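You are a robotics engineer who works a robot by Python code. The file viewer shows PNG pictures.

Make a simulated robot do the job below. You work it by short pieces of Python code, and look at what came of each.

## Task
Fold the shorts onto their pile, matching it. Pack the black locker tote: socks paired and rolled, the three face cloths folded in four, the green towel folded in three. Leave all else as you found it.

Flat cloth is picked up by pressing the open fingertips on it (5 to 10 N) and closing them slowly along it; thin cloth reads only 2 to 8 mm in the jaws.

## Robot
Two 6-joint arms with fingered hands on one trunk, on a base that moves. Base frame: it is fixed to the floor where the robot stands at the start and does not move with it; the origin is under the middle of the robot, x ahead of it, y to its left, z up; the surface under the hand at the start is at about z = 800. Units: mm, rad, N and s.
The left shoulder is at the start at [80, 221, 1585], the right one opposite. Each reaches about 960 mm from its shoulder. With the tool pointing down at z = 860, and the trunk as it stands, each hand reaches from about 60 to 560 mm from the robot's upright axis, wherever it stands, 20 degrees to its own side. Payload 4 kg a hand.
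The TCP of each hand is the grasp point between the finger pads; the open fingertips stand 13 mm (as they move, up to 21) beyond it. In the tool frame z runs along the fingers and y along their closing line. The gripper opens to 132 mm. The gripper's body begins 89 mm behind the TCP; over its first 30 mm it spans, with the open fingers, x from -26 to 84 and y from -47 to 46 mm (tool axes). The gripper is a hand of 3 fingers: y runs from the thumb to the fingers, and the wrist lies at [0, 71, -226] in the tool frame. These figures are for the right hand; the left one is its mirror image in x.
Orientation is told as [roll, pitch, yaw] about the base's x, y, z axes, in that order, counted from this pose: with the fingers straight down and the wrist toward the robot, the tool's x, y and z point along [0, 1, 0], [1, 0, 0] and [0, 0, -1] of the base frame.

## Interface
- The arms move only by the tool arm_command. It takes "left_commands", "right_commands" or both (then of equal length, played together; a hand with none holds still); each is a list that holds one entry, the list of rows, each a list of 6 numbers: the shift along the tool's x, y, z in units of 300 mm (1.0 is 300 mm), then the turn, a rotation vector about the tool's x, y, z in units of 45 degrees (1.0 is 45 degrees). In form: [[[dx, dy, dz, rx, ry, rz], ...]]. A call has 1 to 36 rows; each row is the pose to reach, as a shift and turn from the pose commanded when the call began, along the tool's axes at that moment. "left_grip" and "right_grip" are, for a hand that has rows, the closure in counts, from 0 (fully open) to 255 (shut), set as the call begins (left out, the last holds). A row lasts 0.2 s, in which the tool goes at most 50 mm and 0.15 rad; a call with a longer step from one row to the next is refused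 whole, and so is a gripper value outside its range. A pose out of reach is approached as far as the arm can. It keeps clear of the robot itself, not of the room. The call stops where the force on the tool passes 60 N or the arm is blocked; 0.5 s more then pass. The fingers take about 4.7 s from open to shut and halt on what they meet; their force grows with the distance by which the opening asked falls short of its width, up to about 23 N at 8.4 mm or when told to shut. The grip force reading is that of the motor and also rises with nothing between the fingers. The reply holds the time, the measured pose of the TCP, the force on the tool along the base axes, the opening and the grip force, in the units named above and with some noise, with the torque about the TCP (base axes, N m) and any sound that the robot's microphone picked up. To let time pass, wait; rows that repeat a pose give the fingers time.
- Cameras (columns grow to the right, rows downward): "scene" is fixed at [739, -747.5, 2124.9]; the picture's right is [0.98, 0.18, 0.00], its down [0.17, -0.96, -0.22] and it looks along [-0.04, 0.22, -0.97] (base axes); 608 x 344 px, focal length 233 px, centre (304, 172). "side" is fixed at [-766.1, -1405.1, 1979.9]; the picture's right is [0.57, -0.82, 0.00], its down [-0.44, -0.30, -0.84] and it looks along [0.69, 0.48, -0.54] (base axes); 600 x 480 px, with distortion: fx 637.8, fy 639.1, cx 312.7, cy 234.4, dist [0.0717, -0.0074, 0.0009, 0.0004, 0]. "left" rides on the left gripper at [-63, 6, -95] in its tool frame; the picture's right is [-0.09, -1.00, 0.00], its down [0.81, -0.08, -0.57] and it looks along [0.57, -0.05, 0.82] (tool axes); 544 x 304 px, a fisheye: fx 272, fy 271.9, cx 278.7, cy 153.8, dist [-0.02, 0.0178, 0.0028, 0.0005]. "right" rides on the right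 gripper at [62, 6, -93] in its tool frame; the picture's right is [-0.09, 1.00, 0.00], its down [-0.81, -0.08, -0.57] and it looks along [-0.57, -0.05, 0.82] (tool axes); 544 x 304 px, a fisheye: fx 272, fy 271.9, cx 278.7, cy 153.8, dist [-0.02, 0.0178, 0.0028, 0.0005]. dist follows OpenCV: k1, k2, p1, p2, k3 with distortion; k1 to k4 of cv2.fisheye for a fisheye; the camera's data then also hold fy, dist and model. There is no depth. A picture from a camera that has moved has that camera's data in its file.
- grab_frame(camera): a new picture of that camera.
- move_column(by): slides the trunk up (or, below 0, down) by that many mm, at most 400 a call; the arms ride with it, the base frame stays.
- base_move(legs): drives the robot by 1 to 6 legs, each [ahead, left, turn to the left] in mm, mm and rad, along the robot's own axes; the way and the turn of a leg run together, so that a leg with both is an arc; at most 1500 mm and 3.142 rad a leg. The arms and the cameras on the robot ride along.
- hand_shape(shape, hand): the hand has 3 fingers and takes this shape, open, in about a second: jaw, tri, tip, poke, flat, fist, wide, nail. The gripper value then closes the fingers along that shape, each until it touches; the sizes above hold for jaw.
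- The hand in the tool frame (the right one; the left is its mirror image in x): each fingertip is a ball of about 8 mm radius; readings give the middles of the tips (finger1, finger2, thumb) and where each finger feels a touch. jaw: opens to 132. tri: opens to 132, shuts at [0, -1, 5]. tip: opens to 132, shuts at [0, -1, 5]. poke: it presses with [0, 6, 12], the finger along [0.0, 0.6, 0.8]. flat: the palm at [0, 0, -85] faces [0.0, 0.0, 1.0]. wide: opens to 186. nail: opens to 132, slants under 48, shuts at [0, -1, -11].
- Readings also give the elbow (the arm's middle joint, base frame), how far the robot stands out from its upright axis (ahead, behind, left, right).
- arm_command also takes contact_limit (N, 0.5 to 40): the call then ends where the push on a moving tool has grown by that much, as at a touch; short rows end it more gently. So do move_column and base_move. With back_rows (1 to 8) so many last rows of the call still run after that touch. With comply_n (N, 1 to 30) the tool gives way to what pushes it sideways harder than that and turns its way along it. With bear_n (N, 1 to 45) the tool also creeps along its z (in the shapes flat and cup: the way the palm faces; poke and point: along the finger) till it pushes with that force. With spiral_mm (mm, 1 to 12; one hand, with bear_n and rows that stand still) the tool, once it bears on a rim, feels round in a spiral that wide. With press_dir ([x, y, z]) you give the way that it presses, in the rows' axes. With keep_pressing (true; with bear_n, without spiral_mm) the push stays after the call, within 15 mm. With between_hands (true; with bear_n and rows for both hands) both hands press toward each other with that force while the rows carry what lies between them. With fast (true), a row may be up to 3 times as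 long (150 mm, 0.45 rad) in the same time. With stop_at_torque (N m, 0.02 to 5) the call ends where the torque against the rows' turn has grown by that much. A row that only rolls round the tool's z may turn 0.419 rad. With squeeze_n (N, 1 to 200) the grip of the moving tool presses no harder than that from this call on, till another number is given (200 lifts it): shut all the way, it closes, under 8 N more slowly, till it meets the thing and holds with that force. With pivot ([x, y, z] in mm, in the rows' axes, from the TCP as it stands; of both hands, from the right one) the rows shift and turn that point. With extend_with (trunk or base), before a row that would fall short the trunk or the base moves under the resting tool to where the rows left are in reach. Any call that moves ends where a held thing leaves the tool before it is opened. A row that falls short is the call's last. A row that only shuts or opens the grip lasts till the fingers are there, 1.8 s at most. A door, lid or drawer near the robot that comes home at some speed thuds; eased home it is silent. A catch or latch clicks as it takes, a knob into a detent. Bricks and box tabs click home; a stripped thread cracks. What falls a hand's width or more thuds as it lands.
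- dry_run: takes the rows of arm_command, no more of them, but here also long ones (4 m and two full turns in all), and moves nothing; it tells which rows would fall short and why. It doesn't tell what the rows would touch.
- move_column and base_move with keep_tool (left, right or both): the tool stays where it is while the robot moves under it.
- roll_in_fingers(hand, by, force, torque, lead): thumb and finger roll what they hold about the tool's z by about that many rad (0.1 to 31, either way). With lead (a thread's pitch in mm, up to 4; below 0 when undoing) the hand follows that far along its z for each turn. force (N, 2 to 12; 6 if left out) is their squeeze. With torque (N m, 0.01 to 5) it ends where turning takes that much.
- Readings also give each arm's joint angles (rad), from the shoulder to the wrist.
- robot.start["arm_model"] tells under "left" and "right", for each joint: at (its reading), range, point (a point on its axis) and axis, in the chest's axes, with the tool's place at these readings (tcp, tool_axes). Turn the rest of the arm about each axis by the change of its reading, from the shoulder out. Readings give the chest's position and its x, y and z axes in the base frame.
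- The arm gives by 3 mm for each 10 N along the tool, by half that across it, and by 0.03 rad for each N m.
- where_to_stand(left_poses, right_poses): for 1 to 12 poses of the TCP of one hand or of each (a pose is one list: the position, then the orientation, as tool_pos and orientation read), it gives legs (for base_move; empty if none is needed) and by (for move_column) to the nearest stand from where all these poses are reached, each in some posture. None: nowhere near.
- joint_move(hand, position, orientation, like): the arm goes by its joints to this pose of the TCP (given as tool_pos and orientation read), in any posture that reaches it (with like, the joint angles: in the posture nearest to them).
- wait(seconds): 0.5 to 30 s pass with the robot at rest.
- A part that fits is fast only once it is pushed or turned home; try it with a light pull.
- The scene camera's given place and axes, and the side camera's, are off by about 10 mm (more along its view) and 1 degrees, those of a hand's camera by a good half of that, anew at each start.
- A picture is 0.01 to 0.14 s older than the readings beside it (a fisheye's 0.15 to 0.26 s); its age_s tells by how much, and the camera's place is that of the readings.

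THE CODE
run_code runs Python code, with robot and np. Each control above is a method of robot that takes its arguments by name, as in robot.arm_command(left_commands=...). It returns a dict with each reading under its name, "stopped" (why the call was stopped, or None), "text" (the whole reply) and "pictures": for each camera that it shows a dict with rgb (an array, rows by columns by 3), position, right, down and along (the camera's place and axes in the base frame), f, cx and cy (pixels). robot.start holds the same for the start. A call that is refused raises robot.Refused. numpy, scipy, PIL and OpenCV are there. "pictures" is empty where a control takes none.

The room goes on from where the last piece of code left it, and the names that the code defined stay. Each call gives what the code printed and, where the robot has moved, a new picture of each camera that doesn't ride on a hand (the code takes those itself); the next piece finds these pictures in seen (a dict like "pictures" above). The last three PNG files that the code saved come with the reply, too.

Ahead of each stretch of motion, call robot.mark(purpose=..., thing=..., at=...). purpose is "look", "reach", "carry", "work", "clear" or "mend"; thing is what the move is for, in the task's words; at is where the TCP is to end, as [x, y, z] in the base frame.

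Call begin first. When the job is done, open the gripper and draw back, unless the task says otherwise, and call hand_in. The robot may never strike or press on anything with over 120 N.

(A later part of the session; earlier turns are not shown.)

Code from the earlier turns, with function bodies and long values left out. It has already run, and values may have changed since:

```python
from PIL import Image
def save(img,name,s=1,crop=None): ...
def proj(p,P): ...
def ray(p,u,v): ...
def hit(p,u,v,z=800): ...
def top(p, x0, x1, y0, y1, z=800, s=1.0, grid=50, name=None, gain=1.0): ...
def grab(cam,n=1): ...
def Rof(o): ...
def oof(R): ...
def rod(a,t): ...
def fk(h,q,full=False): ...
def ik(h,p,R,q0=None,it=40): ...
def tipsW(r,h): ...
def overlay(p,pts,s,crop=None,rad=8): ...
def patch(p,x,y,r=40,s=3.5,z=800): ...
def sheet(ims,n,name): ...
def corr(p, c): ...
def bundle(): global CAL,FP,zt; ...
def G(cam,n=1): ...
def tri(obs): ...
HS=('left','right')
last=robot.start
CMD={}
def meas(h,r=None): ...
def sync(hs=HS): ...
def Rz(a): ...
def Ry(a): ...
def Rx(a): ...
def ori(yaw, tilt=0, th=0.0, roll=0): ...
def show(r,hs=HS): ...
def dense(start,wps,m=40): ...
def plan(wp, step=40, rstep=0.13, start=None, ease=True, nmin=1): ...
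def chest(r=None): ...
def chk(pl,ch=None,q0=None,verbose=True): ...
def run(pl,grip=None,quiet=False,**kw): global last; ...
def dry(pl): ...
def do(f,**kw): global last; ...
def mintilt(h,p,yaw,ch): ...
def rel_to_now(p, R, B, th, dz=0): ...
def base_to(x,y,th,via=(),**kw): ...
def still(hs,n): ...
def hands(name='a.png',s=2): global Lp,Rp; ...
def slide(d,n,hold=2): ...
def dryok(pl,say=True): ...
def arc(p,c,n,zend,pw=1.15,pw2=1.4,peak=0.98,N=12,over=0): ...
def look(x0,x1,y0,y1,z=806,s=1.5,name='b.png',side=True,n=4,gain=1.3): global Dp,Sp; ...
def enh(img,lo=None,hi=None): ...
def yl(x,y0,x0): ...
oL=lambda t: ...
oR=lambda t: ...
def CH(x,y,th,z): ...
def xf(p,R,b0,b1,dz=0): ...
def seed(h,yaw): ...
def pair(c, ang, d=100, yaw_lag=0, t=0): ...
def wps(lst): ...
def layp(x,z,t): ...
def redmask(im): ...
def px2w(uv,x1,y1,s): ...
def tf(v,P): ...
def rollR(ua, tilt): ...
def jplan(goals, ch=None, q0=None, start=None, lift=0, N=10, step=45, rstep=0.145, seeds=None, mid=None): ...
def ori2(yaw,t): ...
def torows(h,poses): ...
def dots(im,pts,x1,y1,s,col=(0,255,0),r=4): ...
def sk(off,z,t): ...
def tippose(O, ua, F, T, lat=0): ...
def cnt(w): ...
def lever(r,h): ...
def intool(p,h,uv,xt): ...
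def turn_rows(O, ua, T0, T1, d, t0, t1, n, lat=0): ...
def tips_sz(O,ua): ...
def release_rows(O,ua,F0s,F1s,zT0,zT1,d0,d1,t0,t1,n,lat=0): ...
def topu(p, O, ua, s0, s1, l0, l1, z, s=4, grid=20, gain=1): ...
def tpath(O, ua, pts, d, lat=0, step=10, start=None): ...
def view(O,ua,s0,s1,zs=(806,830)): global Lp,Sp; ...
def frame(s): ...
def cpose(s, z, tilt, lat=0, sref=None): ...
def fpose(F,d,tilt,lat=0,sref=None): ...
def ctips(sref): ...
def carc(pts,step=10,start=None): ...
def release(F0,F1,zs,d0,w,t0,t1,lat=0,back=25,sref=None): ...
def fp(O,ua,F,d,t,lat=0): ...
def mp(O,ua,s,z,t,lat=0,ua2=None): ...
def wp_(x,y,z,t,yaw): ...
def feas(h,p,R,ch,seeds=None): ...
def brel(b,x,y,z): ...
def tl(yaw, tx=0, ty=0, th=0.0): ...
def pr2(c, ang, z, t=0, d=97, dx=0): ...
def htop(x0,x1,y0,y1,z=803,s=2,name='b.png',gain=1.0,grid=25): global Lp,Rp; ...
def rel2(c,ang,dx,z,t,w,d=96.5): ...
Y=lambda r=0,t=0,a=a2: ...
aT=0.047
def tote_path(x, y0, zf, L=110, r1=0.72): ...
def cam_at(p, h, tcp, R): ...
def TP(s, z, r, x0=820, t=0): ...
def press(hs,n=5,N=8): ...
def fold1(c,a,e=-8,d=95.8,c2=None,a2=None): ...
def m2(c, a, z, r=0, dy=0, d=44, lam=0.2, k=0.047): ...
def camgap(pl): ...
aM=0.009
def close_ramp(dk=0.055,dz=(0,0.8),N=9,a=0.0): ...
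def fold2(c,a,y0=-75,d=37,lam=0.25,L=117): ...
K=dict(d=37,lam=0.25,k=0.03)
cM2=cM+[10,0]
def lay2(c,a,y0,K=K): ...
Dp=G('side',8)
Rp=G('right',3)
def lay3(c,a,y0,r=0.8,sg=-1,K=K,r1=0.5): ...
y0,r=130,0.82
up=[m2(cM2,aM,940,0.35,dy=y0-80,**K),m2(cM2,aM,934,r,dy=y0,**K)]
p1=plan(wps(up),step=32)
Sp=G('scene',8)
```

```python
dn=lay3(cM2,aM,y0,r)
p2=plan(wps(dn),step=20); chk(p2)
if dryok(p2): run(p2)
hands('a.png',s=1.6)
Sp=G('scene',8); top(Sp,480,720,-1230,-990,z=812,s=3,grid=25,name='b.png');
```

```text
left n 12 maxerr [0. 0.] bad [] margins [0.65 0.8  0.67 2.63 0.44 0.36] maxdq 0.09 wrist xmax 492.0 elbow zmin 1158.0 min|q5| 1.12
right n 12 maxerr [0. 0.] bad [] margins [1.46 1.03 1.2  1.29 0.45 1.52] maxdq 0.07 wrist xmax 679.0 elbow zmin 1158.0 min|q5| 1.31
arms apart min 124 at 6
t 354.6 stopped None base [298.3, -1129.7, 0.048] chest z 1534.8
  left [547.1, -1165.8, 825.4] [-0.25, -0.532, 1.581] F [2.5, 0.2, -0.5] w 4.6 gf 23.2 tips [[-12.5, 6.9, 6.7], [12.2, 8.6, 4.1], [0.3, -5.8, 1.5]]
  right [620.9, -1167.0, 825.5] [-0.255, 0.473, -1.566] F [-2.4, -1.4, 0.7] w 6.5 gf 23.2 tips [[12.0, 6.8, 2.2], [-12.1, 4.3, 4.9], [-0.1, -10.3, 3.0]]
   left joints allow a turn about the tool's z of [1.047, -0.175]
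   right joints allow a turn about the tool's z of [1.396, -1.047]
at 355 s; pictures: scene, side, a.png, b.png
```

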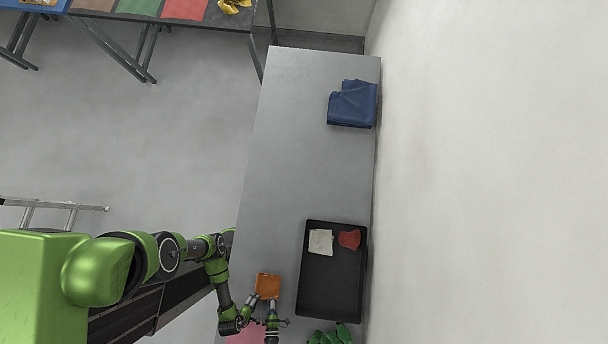

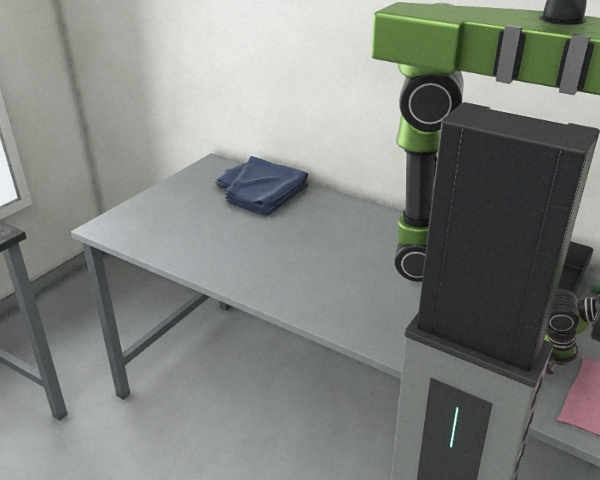

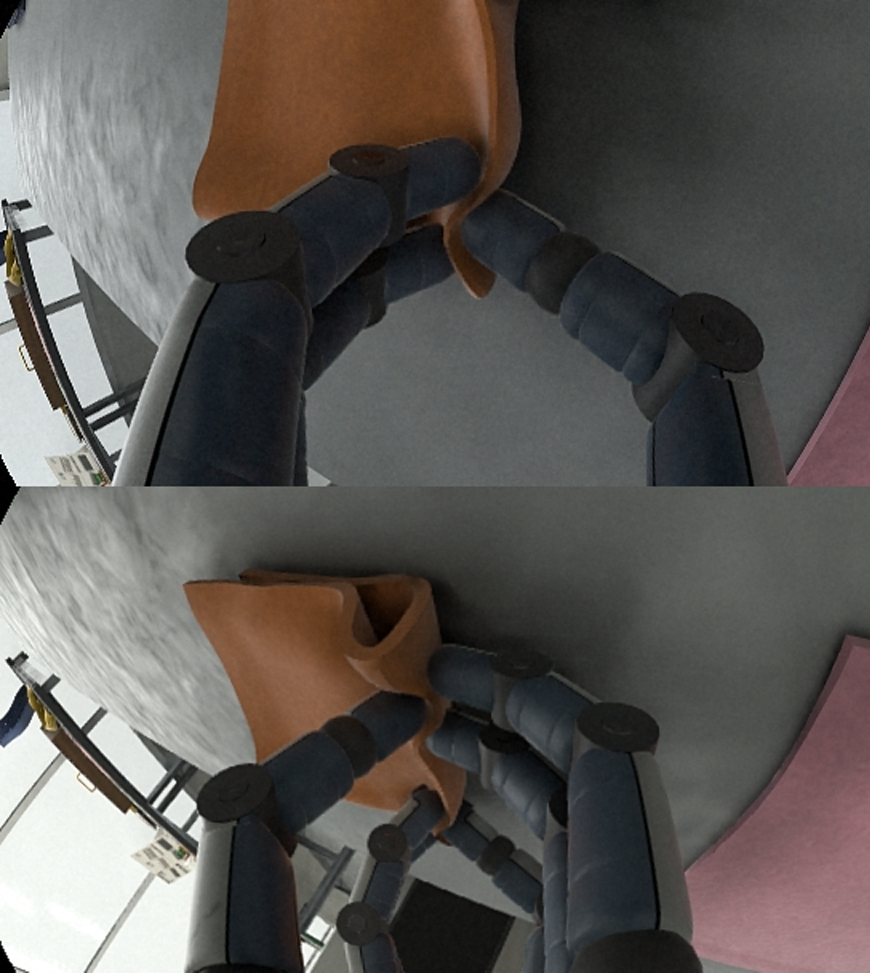

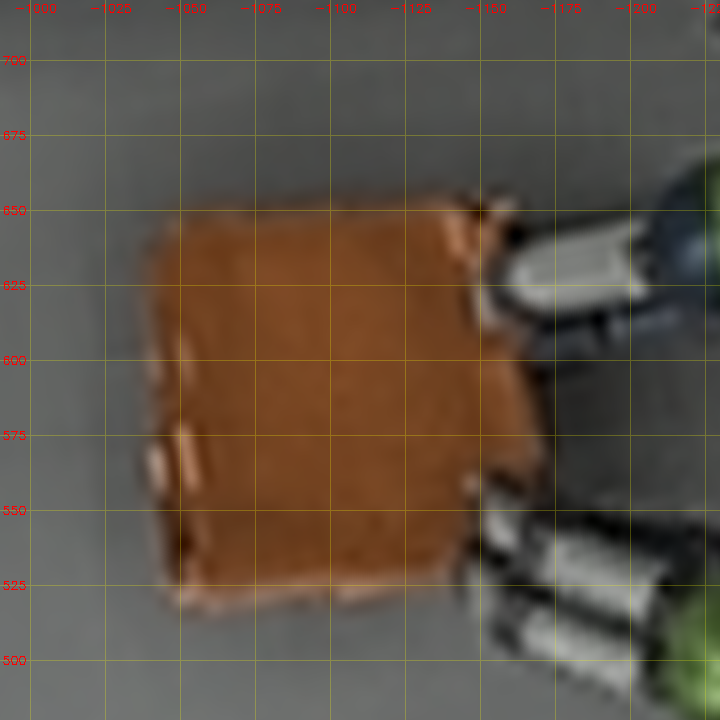

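```python
rows=[m2(cM2,aM,826+0.9*i,0.5-0.005*i,dy=-45-0.1*i,d=37+0.3*i,lam=0.25,k=0.03) for i in range(1,8)]
pl=wps(rows)
g1=m2(cM2,aM,858,0.36,dy=-60,d=44,lam=0.25,k=0.03)
g2={'left':(np.array([505,-1120,895.]),ori(1.45,0.3,aM,0.15)),'right':(np.array([628,-1165,885.]),ori(-np.pi/2,-0.15,aM,0.15))}
g3={'left':(np.array([490,-960,900.]),ori(1.2,0.3,aM,0)),'right':(np.array([590,-1115,872.]),ori(-np.pi/2,0,aM))}
p2=plan(wps([g1,g2,g3]),step=22,start=rows[-1],ease=True)
pl={h:pl[h]+p2[h] for h in HS}; chk(pl); print(camgap(pl))
robot.mark(purpose='reach',thing='orange face cloth',at=[586,-1112,824])
if dryok(pl): run(pl,grip={'left':cnt(50),'right':cnt(72)})
Rp=G('right',3); save(Rp['rgb'],'a.png',2)
Sp=G('scene',8)
Image.fromarray(np.hstack([top(p,490,690,-1220,-1010,z=814,s=3.3,grid=25) for p in (Rp,Sp)])).save('b.png')
```

```text
left n 21 maxerr [0.02 0.  ] bad [] margins [0.65 0.37 0.46 2.21 0.56 0.36] maxdq 0.28 wrist xmax 492.0 elbow zmin 1158.0 min|q5| 0.9
right n 21 maxerr [0.01 0.  ] bad [] margins [1.26 0.85 0.78 1.7  0.43 0.96] maxdq 0.11 wrist xmax 686.0 elbow zmin 1158.0 min|q5| 1.1
arms apart min 128 at 0
[ 9.  9. 10. 10. 11. 12. 12. 15. 21. 30. 38. 46. 51. 52. 53. 50. 49. 51. 57. 65. 70.]
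t 359.5 stopped None base [298.3, -1129.7, 0.048] chest z 1534.8
  left [488.0, -959.1, 899.0] [-0.285, -0.107, 1.225] F [-0.9, -0.7, -1.3] w 50.0 gf 0.1 tips [[-11.8, 33.2, 5.1], [12.2, 32.7, 5.5], [-0.1, -34.8, 4.2]]
  right [589.8, -1114.8, 872.1] [-0.005, -0.004, -1.559] F [1.3, -0.8, 0.0] w 73.2 gf 0.1 tips [[11.9, 44.6, 4.4], [-11.7, 44.2, 4.7], [0.1, -45.8, 3.6]]
   left joints allow a turn about the tool's z of [4.887, -0.349]
   right joints allow a turn about the tool's z of [0.524, -1.396]
at 360 s; pictures: scene, side, a.png, b.png
```

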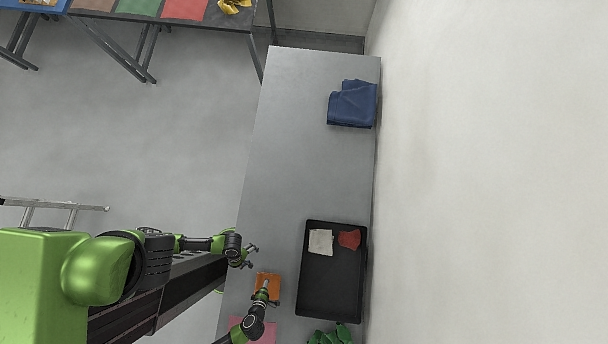

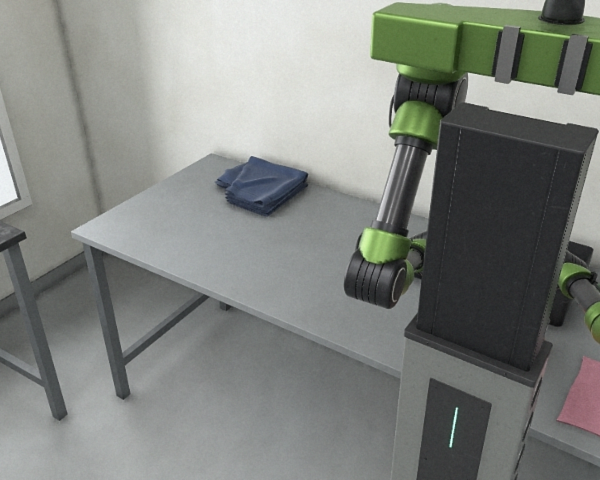

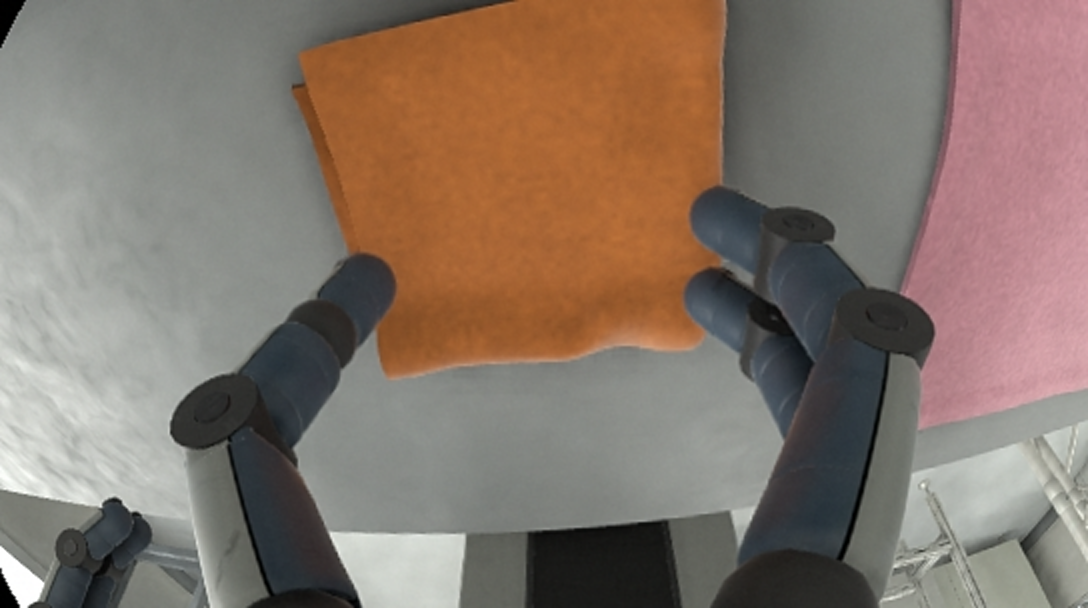

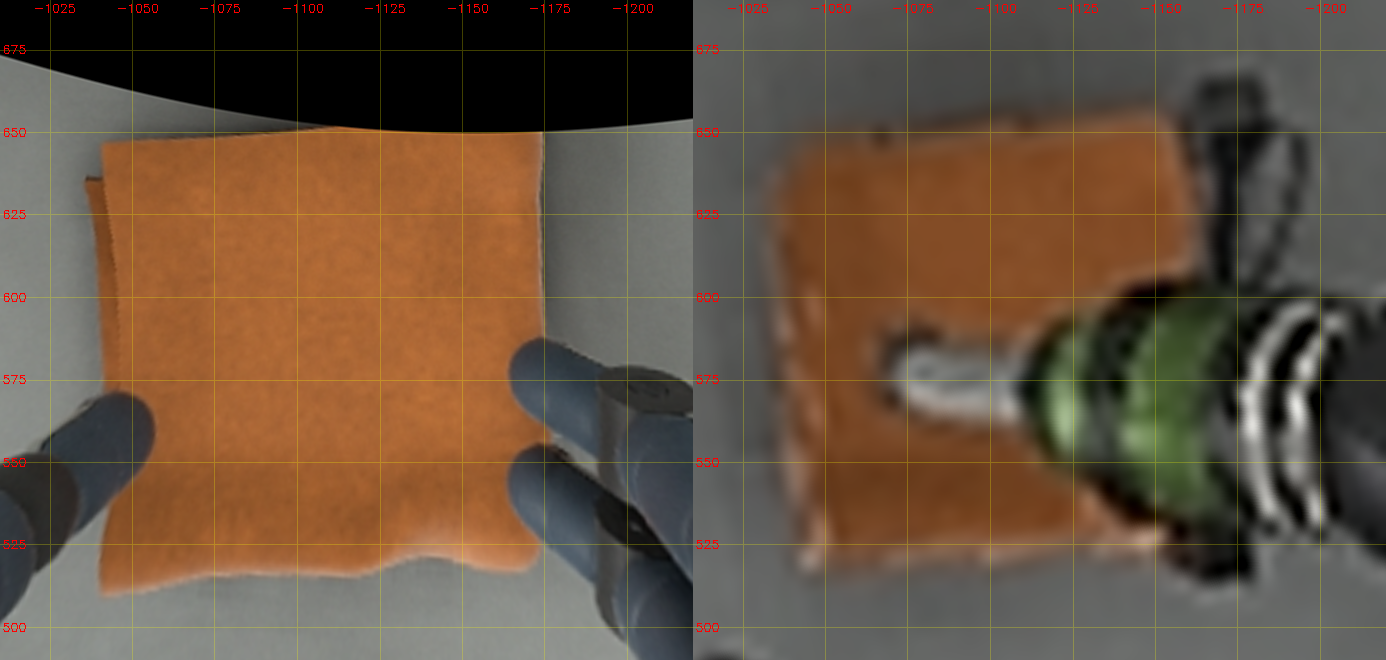

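```python
cq=np.array([584,-1111.]); Rq=ori(-np.pi/2,0,0.03)
pl=plan({'right':[(np.r_[cq,850],Rq),(np.r_[cq,829],Rq)]},step=18)
run(pl,quiet=True); o=press(['right'],n=5,N=8)
Rp=G('right',2); save(Rp['rgb'],'a.png',2)
```

```text
right at [583.8, -1111.4, 825.7] dF [-0.1 -0.6  2.7] lever tool x,y -7 -8
at 362 s; pictures: scene, side, a.png
```

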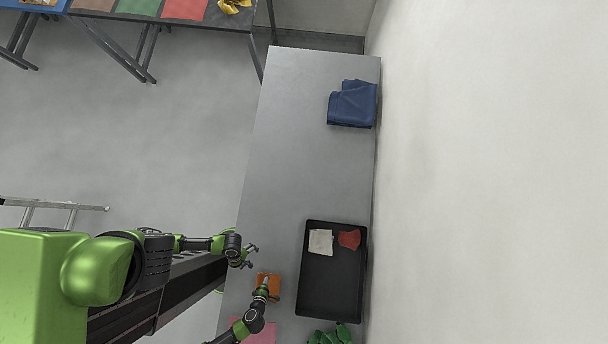

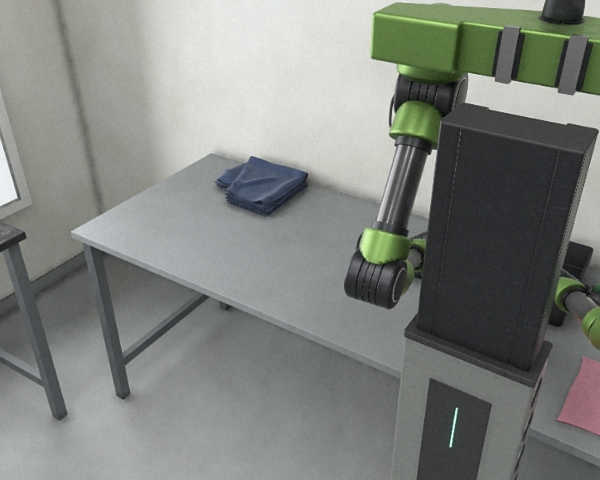

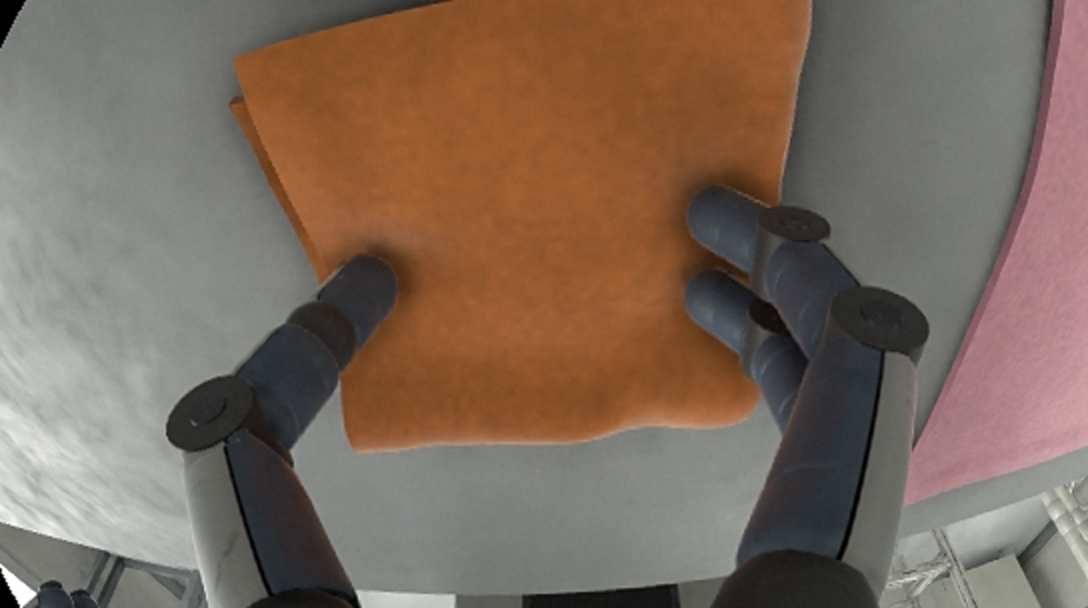

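```python
print(last['right_wrist_force'],last['right_ft_torque'])
if last['right_wrist_force'][2]<5: press(['right'],n=3,N=7); print(last['right_wrist_force'],last['right_ft_torque'])
robot.mark(purpose='carry',thing='orange face cloth',at=[818,-1098,830])
run(still(['right'],9),grip={'right':255},bear_n=7)
Rp=G('right',2); save(Rp['rgb'],'a.png',2)
```

```text
[0.4, -0.9, 4.5] [0.01, 0.09, 0.02]
right at [583.8, -1111.2, 824.9] dF [-0.3 -0.2  2.4] lever tool x,y 3 54
[0.1, -1.1, 6.9] [-0.12, 0.08, 0.01]
t 368.8 stopped None base [298.3, -1129.7, 0.048] chest z 1534.9
  right [583.8, -1111.6, 824.5] [0.005, -0.004, -1.541] F [0.0, -1.4, 7.5] w 19.4 gf 22.7 tips [[11.7, 14.2, 4.8], [-12.3, 14.3, 4.7], [0.1, -17.0, 1.5]]
   left_mean force [-0.75, -0.73, -1.3]
   right_mean force [0.49, -1.2, 6.44]
   right joints allow a turn about the tool's z of [0.524, -1.92]
at 369 s; pictures: scene, side, a.png
```

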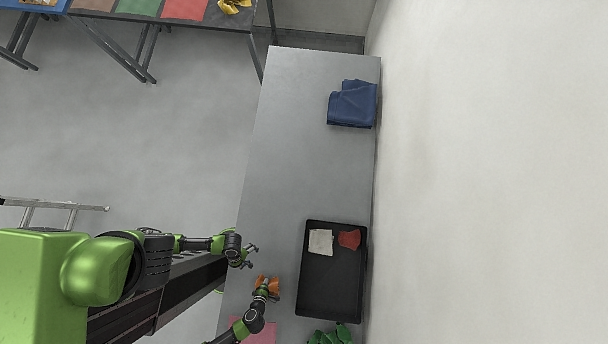

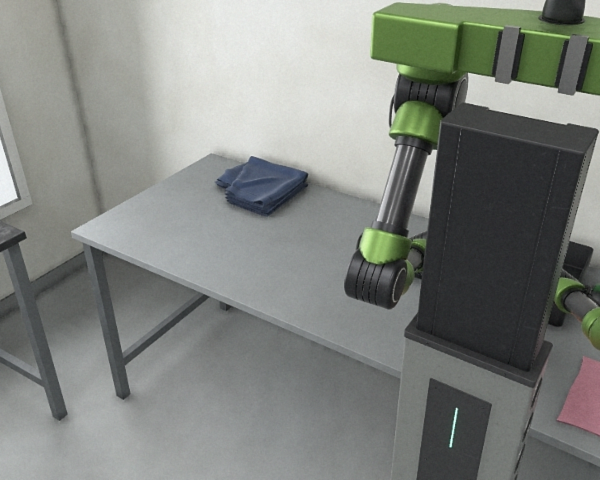

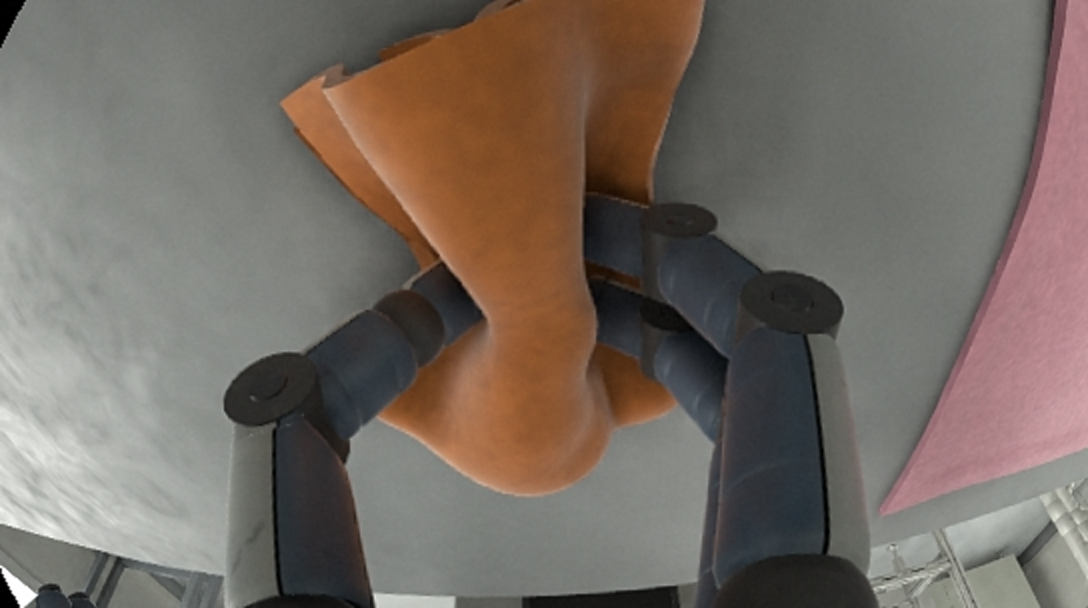

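```python
Rt=ori(-np.pi/2,0,aT+0.02)
w=[(np.array([590,-1111,885.]),Rq),(np.array([660,-1106,945.]),ori(-np.pi/2,0.05,0.04)),(np.array([790,-1099,945.]),Rt),(np.array([821,-1097,900.]),Rt),(np.array([821,-1097,850.]),Rt)]
pl=plan({'right':w},step=32); chk(pl)
if dryok(pl): run(pl)
Rp=G('right',2); save(Rp['rgb'],'a.png',2)
```

```text
right n 14 maxerr [0.01 0.  ] bad [] margins [1.24 0.86 0.66 2.14 0.57 0.93] maxdq 0.14 wrist xmax 826.0 elbow zmin 1159.0 min|q5| 1.02
t 372.2 stopped None base [298.3, -1129.7, 0.048] chest z 1534.8
  right [821.4, -1096.9, 849.6] [0.002, -0.005, -1.506] F [0.4, -0.3, 0.0] w 19.0 gf 23.3 tips [[11.7, 14.2, 4.8], [-12.3, 14.3, 4.7], [0.1, -17.0, 1.5]]
   right joints allow a turn about the tool's z of [1.047, -1.222]
at 372 s; pictures: scene, side, a.png
```

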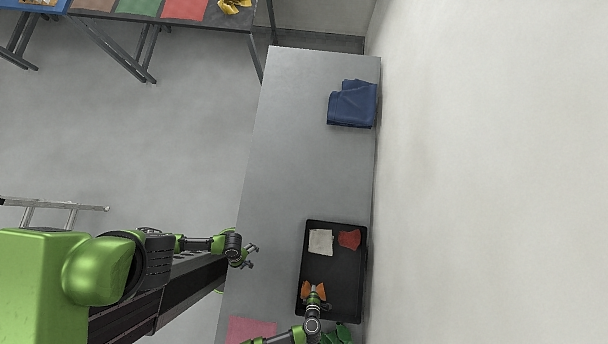

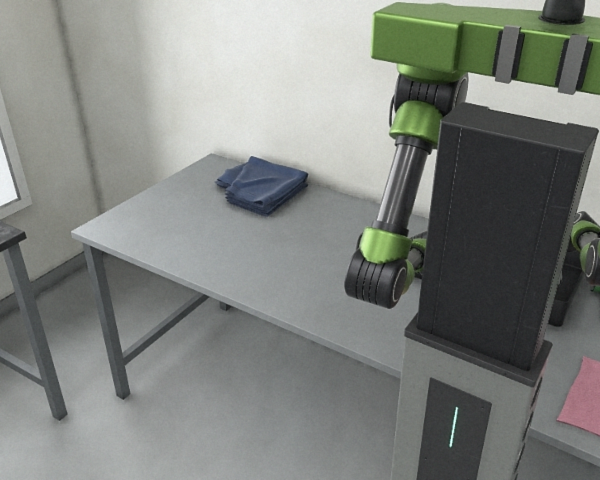

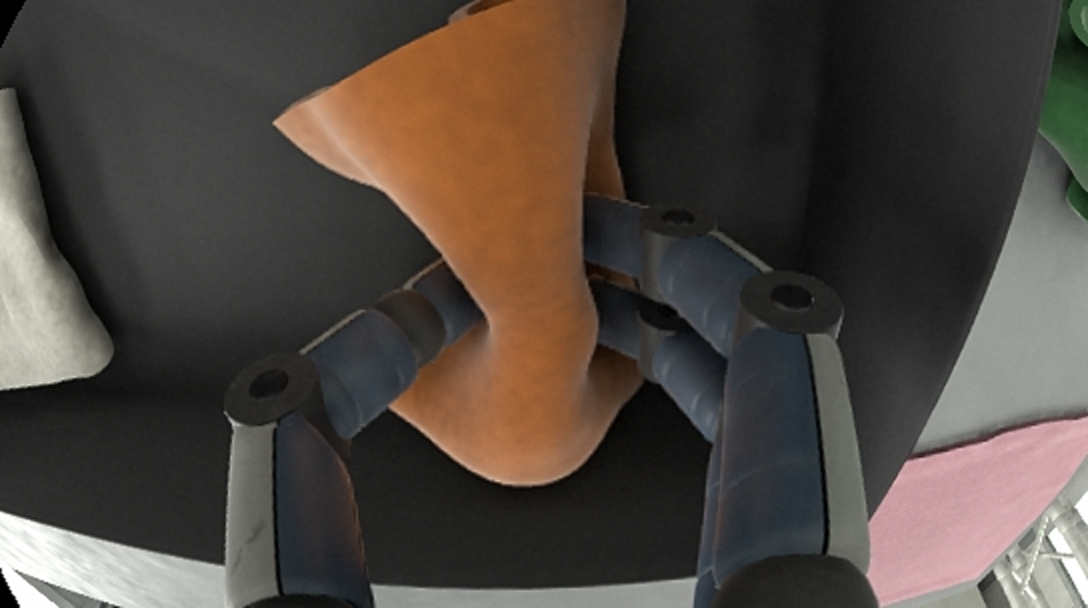

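```python
pl=plan({'right':[(np.array([821,-1105,838.]),Rt),(np.array([821,-1108,831.]),Rt)]},step=6)
run(pl)
Rp=G('right',2); save(Rp['rgb'],'a.png',2)
```

```text
t 373.8 stopped None base [298.3, -1129.7, 0.048] chest z 1534.9
  right [821.7, -1107.6, 831.6] [0.002, -0.005, -1.506] F [0.0, 0.9, 3.8] w 19.0 gf 22.9 tips [[11.7, 14.2, 4.8], [-12.3, 14.3, 4.7], [0.1, -17.0, 1.5]]
   right joints allow a turn about the tool's z of [1.047, -0.873]
at 374 s; pictures: scene, side, a.png
```

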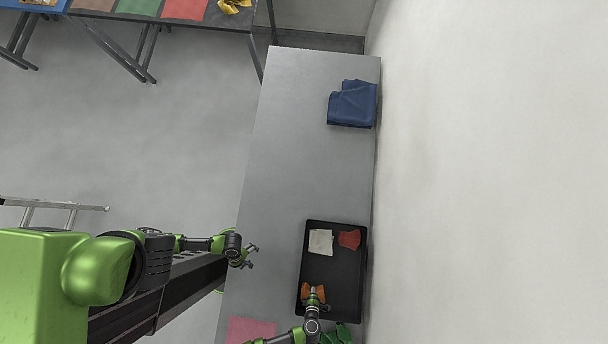

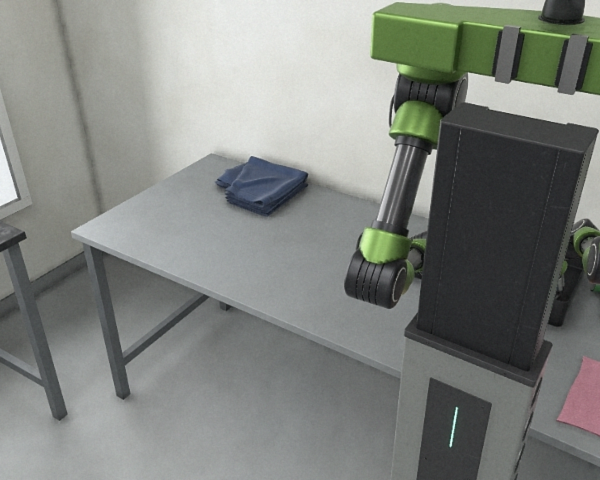

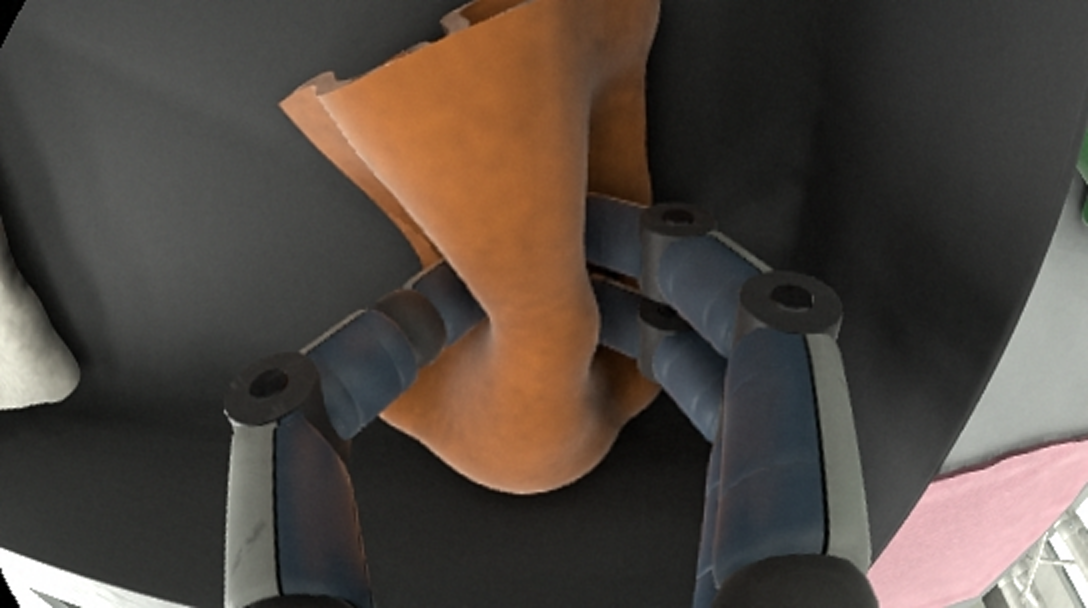

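```python
p0=np.array([821.5,-1108,831.])
rows=[(p0+[0,9*np.clip((i-3)/10,0,1)+0.05*i,-0.8*min(1,i/4)],Rt) for i in range(1,16)]
robot.mark(purpose='clear',thing='orange face cloth',at=[815,-1098,930])
run({'right':rows},grip={'right':cnt(72)})
Rp=G('right',2); save(Rp['rgb'],'a.png',2)
```

```text
t 377.6 stopped None base [298.3, -1129.7, 0.048] chest z 1534.8
  right [821.9, -1098.2, 829.9] [0.002, -0.005, -1.504] F [0.8, -0.8, 1.5] w 33.4 gf 0.9 tips [[12.2, 25.3, 5.7], [-12.0, 25.2, 5.4], [0.7, -25.3, 3.1]]
   right joints allow a turn about the tool's z of [1.047, -0.873]
at 378 s; pictures: scene, side, a.png
```

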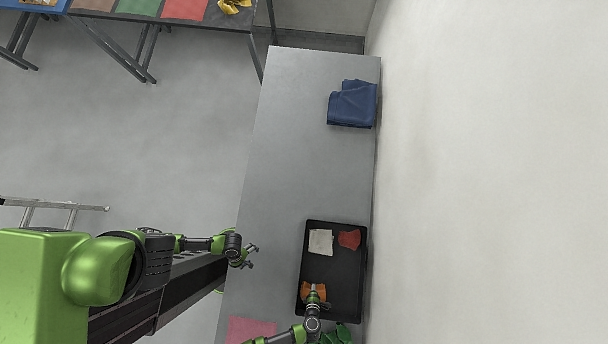

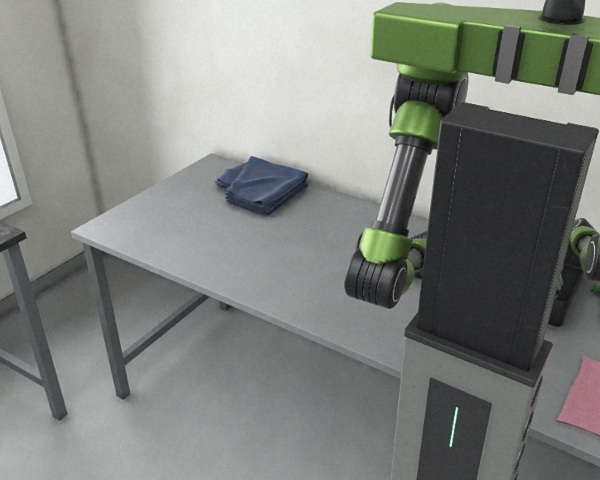

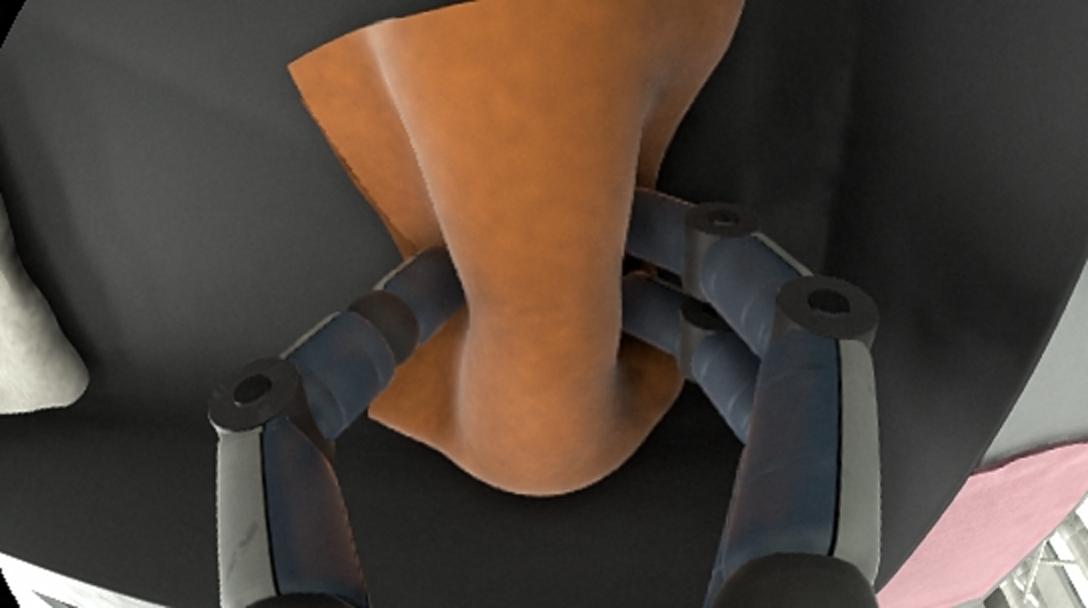

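```python
p0=np.array([821.5,-1098.5,829.3])
run({'right':[(p0,Rt)]*3},grip={'right':cnt(73)})
Rp=G('right',2); save(Rp['rgb'],'a.png',2)
print(last['text'][:700])
```

```text
t 380.2 stopped None base [298.3, -1129.7, 0.048] chest z 1534.8
  right [820.9, -1098.6, 828.4] [0.002, -0.004, -1.504] F [1.4, 0.3, 1.4] w 52.1 gf 0.5 tips [[11.7, 32.0, 5.4], [-12.1, 30.6, 4.4], [0.4, -36.5, 3.9]]
   left_mean force [-0.65, -0.73, -1.3]
   right_mean force [0.71, -0.07, 0.89]
   right joints allow a turn about the tool's z of [1.047, -0.873]
clock: 380.2
left_tool_pos: [488.9, -958.9, 898.9]
left_orientation: [-0.283, -0.108, 1.227]
left_wrist_force: [-0.7, -0.6, -1.3]
left_mean force: [-0.65, -0.73, -1.3]
left_ft_torque: [0.09, -0.19, -0.01]
left_gripper_width: 50.0
left_finger_force: 0.0
left_shape: jaw
left_fingertips: [[-11.8, 33.2, 5.1], [12.2, 32.7, 5.5], [-0.1, -34.8, 4.2]]
left_joint angles: [0.087, -0.787, 0.0, 2.108, 0.644, -1.44, 0.846]
left_elbow: [125.0, -938.0, 1243.0]
right_tool_pos: [820.9, -1098.6, 828.4]
right_orientation: [0.002, -0.004, -1.504]
right_wrist_force: [1.4, 0.3, 1.4]
right_mean force: [0.71, -0.07, 0.89]
right_ft_torque: [0.06, 0.16, 0.03]
right_gripper_width: 52.1
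right_finger_force: 0.5
right_sh
at 380 s; pictures: scene, side, a.png
```

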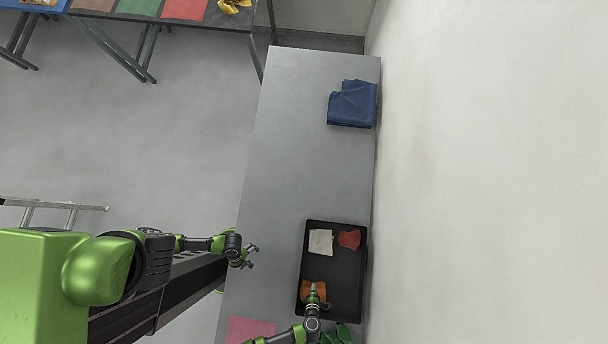

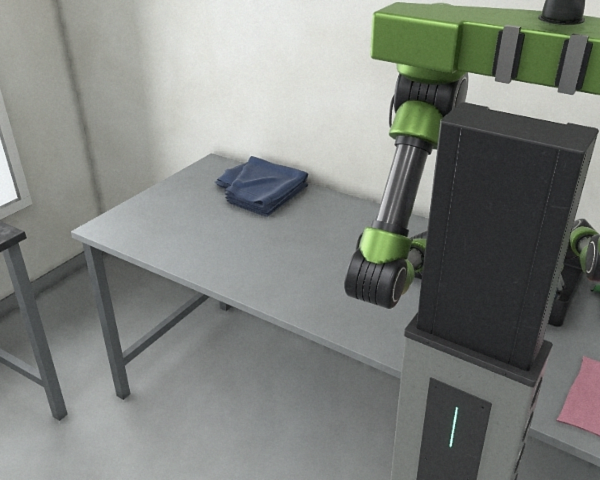

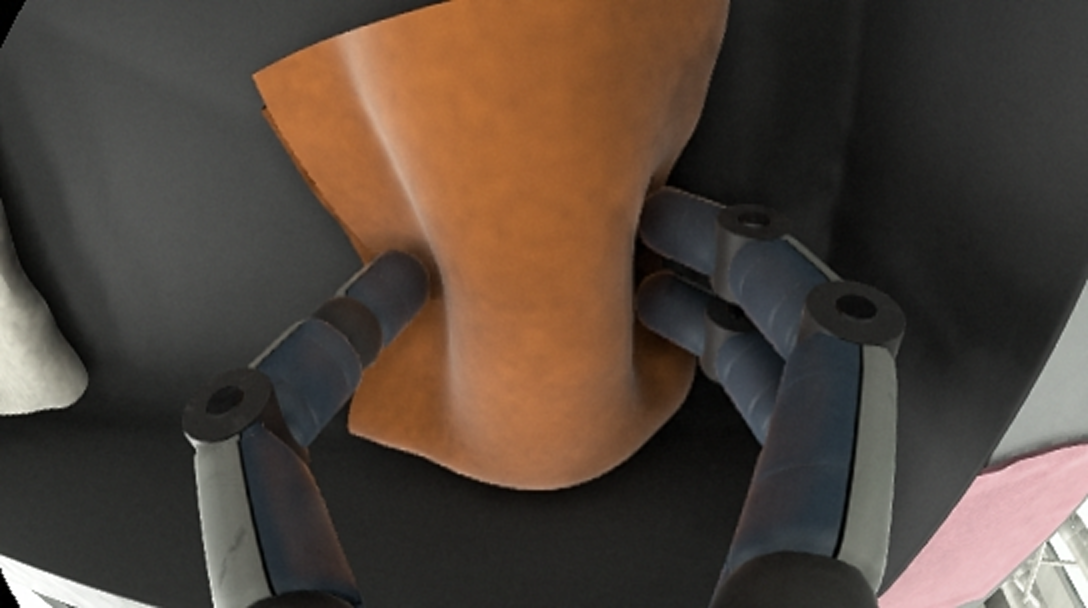

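```python
import inspect
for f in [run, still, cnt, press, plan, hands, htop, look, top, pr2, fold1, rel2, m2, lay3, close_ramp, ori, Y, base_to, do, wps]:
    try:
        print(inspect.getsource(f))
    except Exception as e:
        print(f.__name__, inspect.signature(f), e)
show()
```

```text
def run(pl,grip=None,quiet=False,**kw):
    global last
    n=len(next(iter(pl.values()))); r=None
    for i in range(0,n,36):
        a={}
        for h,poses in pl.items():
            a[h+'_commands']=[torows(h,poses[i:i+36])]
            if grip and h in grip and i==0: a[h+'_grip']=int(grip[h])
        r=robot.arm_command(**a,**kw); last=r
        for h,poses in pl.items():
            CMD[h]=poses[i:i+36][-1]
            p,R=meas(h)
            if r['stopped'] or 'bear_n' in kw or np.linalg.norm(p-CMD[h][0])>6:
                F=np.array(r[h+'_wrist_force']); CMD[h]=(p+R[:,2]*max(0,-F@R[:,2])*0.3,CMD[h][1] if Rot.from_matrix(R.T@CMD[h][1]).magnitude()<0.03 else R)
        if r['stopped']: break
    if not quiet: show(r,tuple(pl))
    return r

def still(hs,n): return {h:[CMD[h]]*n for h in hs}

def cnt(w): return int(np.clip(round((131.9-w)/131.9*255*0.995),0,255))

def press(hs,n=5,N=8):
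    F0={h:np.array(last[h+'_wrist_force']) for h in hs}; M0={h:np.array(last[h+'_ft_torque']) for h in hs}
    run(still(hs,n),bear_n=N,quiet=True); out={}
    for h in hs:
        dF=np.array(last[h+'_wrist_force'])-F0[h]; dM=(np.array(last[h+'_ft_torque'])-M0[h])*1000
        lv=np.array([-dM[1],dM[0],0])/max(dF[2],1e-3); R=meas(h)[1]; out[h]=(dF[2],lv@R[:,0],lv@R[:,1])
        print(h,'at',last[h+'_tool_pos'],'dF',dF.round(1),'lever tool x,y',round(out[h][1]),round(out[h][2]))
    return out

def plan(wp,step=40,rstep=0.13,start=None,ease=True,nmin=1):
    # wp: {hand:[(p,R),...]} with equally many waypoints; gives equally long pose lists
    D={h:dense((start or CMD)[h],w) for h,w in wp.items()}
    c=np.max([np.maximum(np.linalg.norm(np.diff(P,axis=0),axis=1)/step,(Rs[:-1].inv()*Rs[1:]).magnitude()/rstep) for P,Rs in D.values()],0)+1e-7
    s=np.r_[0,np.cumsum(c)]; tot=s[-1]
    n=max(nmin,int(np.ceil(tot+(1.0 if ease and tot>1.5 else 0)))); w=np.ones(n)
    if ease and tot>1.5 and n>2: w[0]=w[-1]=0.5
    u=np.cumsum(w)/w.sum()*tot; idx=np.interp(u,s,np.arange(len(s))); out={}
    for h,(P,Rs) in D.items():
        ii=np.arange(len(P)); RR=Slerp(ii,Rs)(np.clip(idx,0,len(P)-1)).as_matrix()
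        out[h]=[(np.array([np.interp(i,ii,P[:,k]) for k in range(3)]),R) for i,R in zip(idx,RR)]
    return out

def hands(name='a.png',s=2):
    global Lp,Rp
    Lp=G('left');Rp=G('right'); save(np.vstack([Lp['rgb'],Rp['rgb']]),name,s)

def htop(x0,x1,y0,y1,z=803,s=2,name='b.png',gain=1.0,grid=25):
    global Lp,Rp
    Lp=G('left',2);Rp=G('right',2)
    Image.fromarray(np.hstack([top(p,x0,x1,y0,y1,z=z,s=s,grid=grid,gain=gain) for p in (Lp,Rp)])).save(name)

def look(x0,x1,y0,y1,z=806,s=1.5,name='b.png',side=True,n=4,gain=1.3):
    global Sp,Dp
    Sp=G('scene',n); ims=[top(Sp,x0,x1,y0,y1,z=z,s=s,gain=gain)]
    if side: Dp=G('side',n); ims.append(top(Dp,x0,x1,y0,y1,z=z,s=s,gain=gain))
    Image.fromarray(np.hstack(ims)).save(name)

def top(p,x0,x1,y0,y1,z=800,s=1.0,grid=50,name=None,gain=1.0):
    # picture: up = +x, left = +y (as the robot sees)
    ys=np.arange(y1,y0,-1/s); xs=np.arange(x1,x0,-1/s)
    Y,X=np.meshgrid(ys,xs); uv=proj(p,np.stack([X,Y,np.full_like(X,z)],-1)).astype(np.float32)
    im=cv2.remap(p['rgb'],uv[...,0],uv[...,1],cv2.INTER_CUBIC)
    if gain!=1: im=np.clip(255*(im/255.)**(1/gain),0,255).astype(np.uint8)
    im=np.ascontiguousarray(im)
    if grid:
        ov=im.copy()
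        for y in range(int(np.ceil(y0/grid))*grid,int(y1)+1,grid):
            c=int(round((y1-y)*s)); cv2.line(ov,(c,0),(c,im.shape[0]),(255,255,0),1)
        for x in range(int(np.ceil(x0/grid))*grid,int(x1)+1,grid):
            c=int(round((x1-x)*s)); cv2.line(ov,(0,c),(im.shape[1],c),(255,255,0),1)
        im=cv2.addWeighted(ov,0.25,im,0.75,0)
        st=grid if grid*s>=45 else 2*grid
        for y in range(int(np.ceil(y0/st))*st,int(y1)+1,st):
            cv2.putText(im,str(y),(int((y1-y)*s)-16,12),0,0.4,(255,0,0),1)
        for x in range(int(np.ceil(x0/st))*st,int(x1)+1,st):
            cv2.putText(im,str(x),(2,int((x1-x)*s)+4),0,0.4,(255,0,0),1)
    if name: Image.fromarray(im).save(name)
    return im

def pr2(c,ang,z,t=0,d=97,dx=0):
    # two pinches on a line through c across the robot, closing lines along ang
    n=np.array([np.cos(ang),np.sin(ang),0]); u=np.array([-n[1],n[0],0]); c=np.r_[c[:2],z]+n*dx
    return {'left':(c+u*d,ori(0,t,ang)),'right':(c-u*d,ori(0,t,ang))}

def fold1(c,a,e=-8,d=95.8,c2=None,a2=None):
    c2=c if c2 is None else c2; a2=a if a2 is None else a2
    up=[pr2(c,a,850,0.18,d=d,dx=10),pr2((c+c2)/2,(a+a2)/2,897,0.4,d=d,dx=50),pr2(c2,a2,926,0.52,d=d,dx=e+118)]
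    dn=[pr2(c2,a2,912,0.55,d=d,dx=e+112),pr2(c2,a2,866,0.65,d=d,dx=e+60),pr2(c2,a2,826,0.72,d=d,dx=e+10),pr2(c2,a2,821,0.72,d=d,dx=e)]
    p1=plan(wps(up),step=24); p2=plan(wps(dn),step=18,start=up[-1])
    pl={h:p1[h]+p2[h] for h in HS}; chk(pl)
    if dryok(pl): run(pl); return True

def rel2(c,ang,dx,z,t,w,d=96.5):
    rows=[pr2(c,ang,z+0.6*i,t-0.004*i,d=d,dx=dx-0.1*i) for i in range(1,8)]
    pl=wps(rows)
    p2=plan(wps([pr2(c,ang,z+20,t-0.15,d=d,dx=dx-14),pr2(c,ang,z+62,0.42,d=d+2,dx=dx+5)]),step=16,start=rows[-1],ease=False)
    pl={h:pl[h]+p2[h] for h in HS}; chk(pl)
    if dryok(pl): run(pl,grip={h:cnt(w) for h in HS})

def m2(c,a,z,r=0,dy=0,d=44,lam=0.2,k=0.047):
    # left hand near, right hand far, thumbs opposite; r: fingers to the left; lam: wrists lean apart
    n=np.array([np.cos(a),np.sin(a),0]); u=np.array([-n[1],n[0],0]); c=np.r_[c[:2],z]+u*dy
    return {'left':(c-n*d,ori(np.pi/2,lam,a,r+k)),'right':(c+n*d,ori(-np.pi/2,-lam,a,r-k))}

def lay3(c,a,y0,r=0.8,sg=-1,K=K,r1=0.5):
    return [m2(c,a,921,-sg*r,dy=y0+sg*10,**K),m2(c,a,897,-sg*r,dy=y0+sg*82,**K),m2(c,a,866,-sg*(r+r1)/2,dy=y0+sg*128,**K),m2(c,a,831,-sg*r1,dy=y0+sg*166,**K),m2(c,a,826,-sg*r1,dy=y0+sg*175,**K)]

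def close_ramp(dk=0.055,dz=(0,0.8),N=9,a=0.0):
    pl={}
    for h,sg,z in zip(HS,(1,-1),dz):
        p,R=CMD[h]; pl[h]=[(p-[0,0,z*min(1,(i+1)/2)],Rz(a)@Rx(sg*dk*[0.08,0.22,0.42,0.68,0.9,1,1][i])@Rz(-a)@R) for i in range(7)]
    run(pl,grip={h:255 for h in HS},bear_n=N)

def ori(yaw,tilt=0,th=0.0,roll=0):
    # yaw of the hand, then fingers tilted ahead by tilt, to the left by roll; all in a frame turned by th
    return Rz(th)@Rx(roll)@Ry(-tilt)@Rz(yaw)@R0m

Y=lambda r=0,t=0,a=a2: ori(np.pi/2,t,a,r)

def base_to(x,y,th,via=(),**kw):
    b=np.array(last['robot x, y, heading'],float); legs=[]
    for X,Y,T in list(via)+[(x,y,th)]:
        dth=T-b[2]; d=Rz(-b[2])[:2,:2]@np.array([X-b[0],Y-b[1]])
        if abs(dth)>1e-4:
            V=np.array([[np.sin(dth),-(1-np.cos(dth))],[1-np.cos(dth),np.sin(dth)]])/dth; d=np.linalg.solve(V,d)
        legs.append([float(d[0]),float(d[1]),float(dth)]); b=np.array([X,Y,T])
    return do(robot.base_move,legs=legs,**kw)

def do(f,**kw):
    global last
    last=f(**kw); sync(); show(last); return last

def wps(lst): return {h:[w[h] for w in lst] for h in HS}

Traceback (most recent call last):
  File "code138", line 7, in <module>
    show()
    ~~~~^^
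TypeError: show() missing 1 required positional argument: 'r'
at 380 s; pictures: none, as the robot has not moved
```

```python
show(last); print(CMD['right'][0], last['right_gripper_opening'] if 'right_gripper_opening' in last else [k for k in last])
hands('a.png',2); look(700,1100,-1250,-680,z=815,s=2,side=False)
```

```text
t 380.2 stopped None base [298.3, -1129.7, 0.048] chest z 1534.8
  left [488.9, -958.9, 898.9] [-0.283, -0.108, 1.227] F [-0.7, -0.6, -1.3] w 50.0 gf 0.0 tips [[-11.8, 33.2, 5.1], [12.2, 32.7, 5.5], [-0.1, -34.8, 4.2]]
  right [820.9, -1098.6, 828.4] [0.002, -0.004, -1.504] F [1.4, 0.3, 1.4] w 52.1 gf 0.5 tips [[11.7, 32.0, 5.4], [-12.1, 30.6, 4.4], [0.4, -36.5, 3.9]]
   left_mean force [-0.65, -0.73, -1.3]
   right_mean force [0.71, -0.07, 0.89]
   right joints allow a turn about the tool's z of [1.047, -0.873]
[  821.5 -1098.5   829.3] ['stopped', 'text', 'clock', 'left_tool_pos', 'left_orientation', 'left_wrist_force', 'left_mean force', 'left_ft_torque', 'left_gripper_width', 'left_finger_force', 'left_shape', 'left_fingertips', 'left_joint angles', 'left_elbow', 'right_tool_pos', 'right_orientation', 'right_wrist_force', 'right_mean force', 'right_ft_torque', 'right_gripper_width', 'right_finger_force', 'right_shape', 'right_fingertips', 'right_joint angles', 'right_elbow', "right joints allow a turn about the tool's z of", 'trunk travel left (down, up)', 'robot x, y, heading', 'stands out', 'chest position', 'chest axes', 'pictures']
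at 380 s; pictures: a.png, b.png
```

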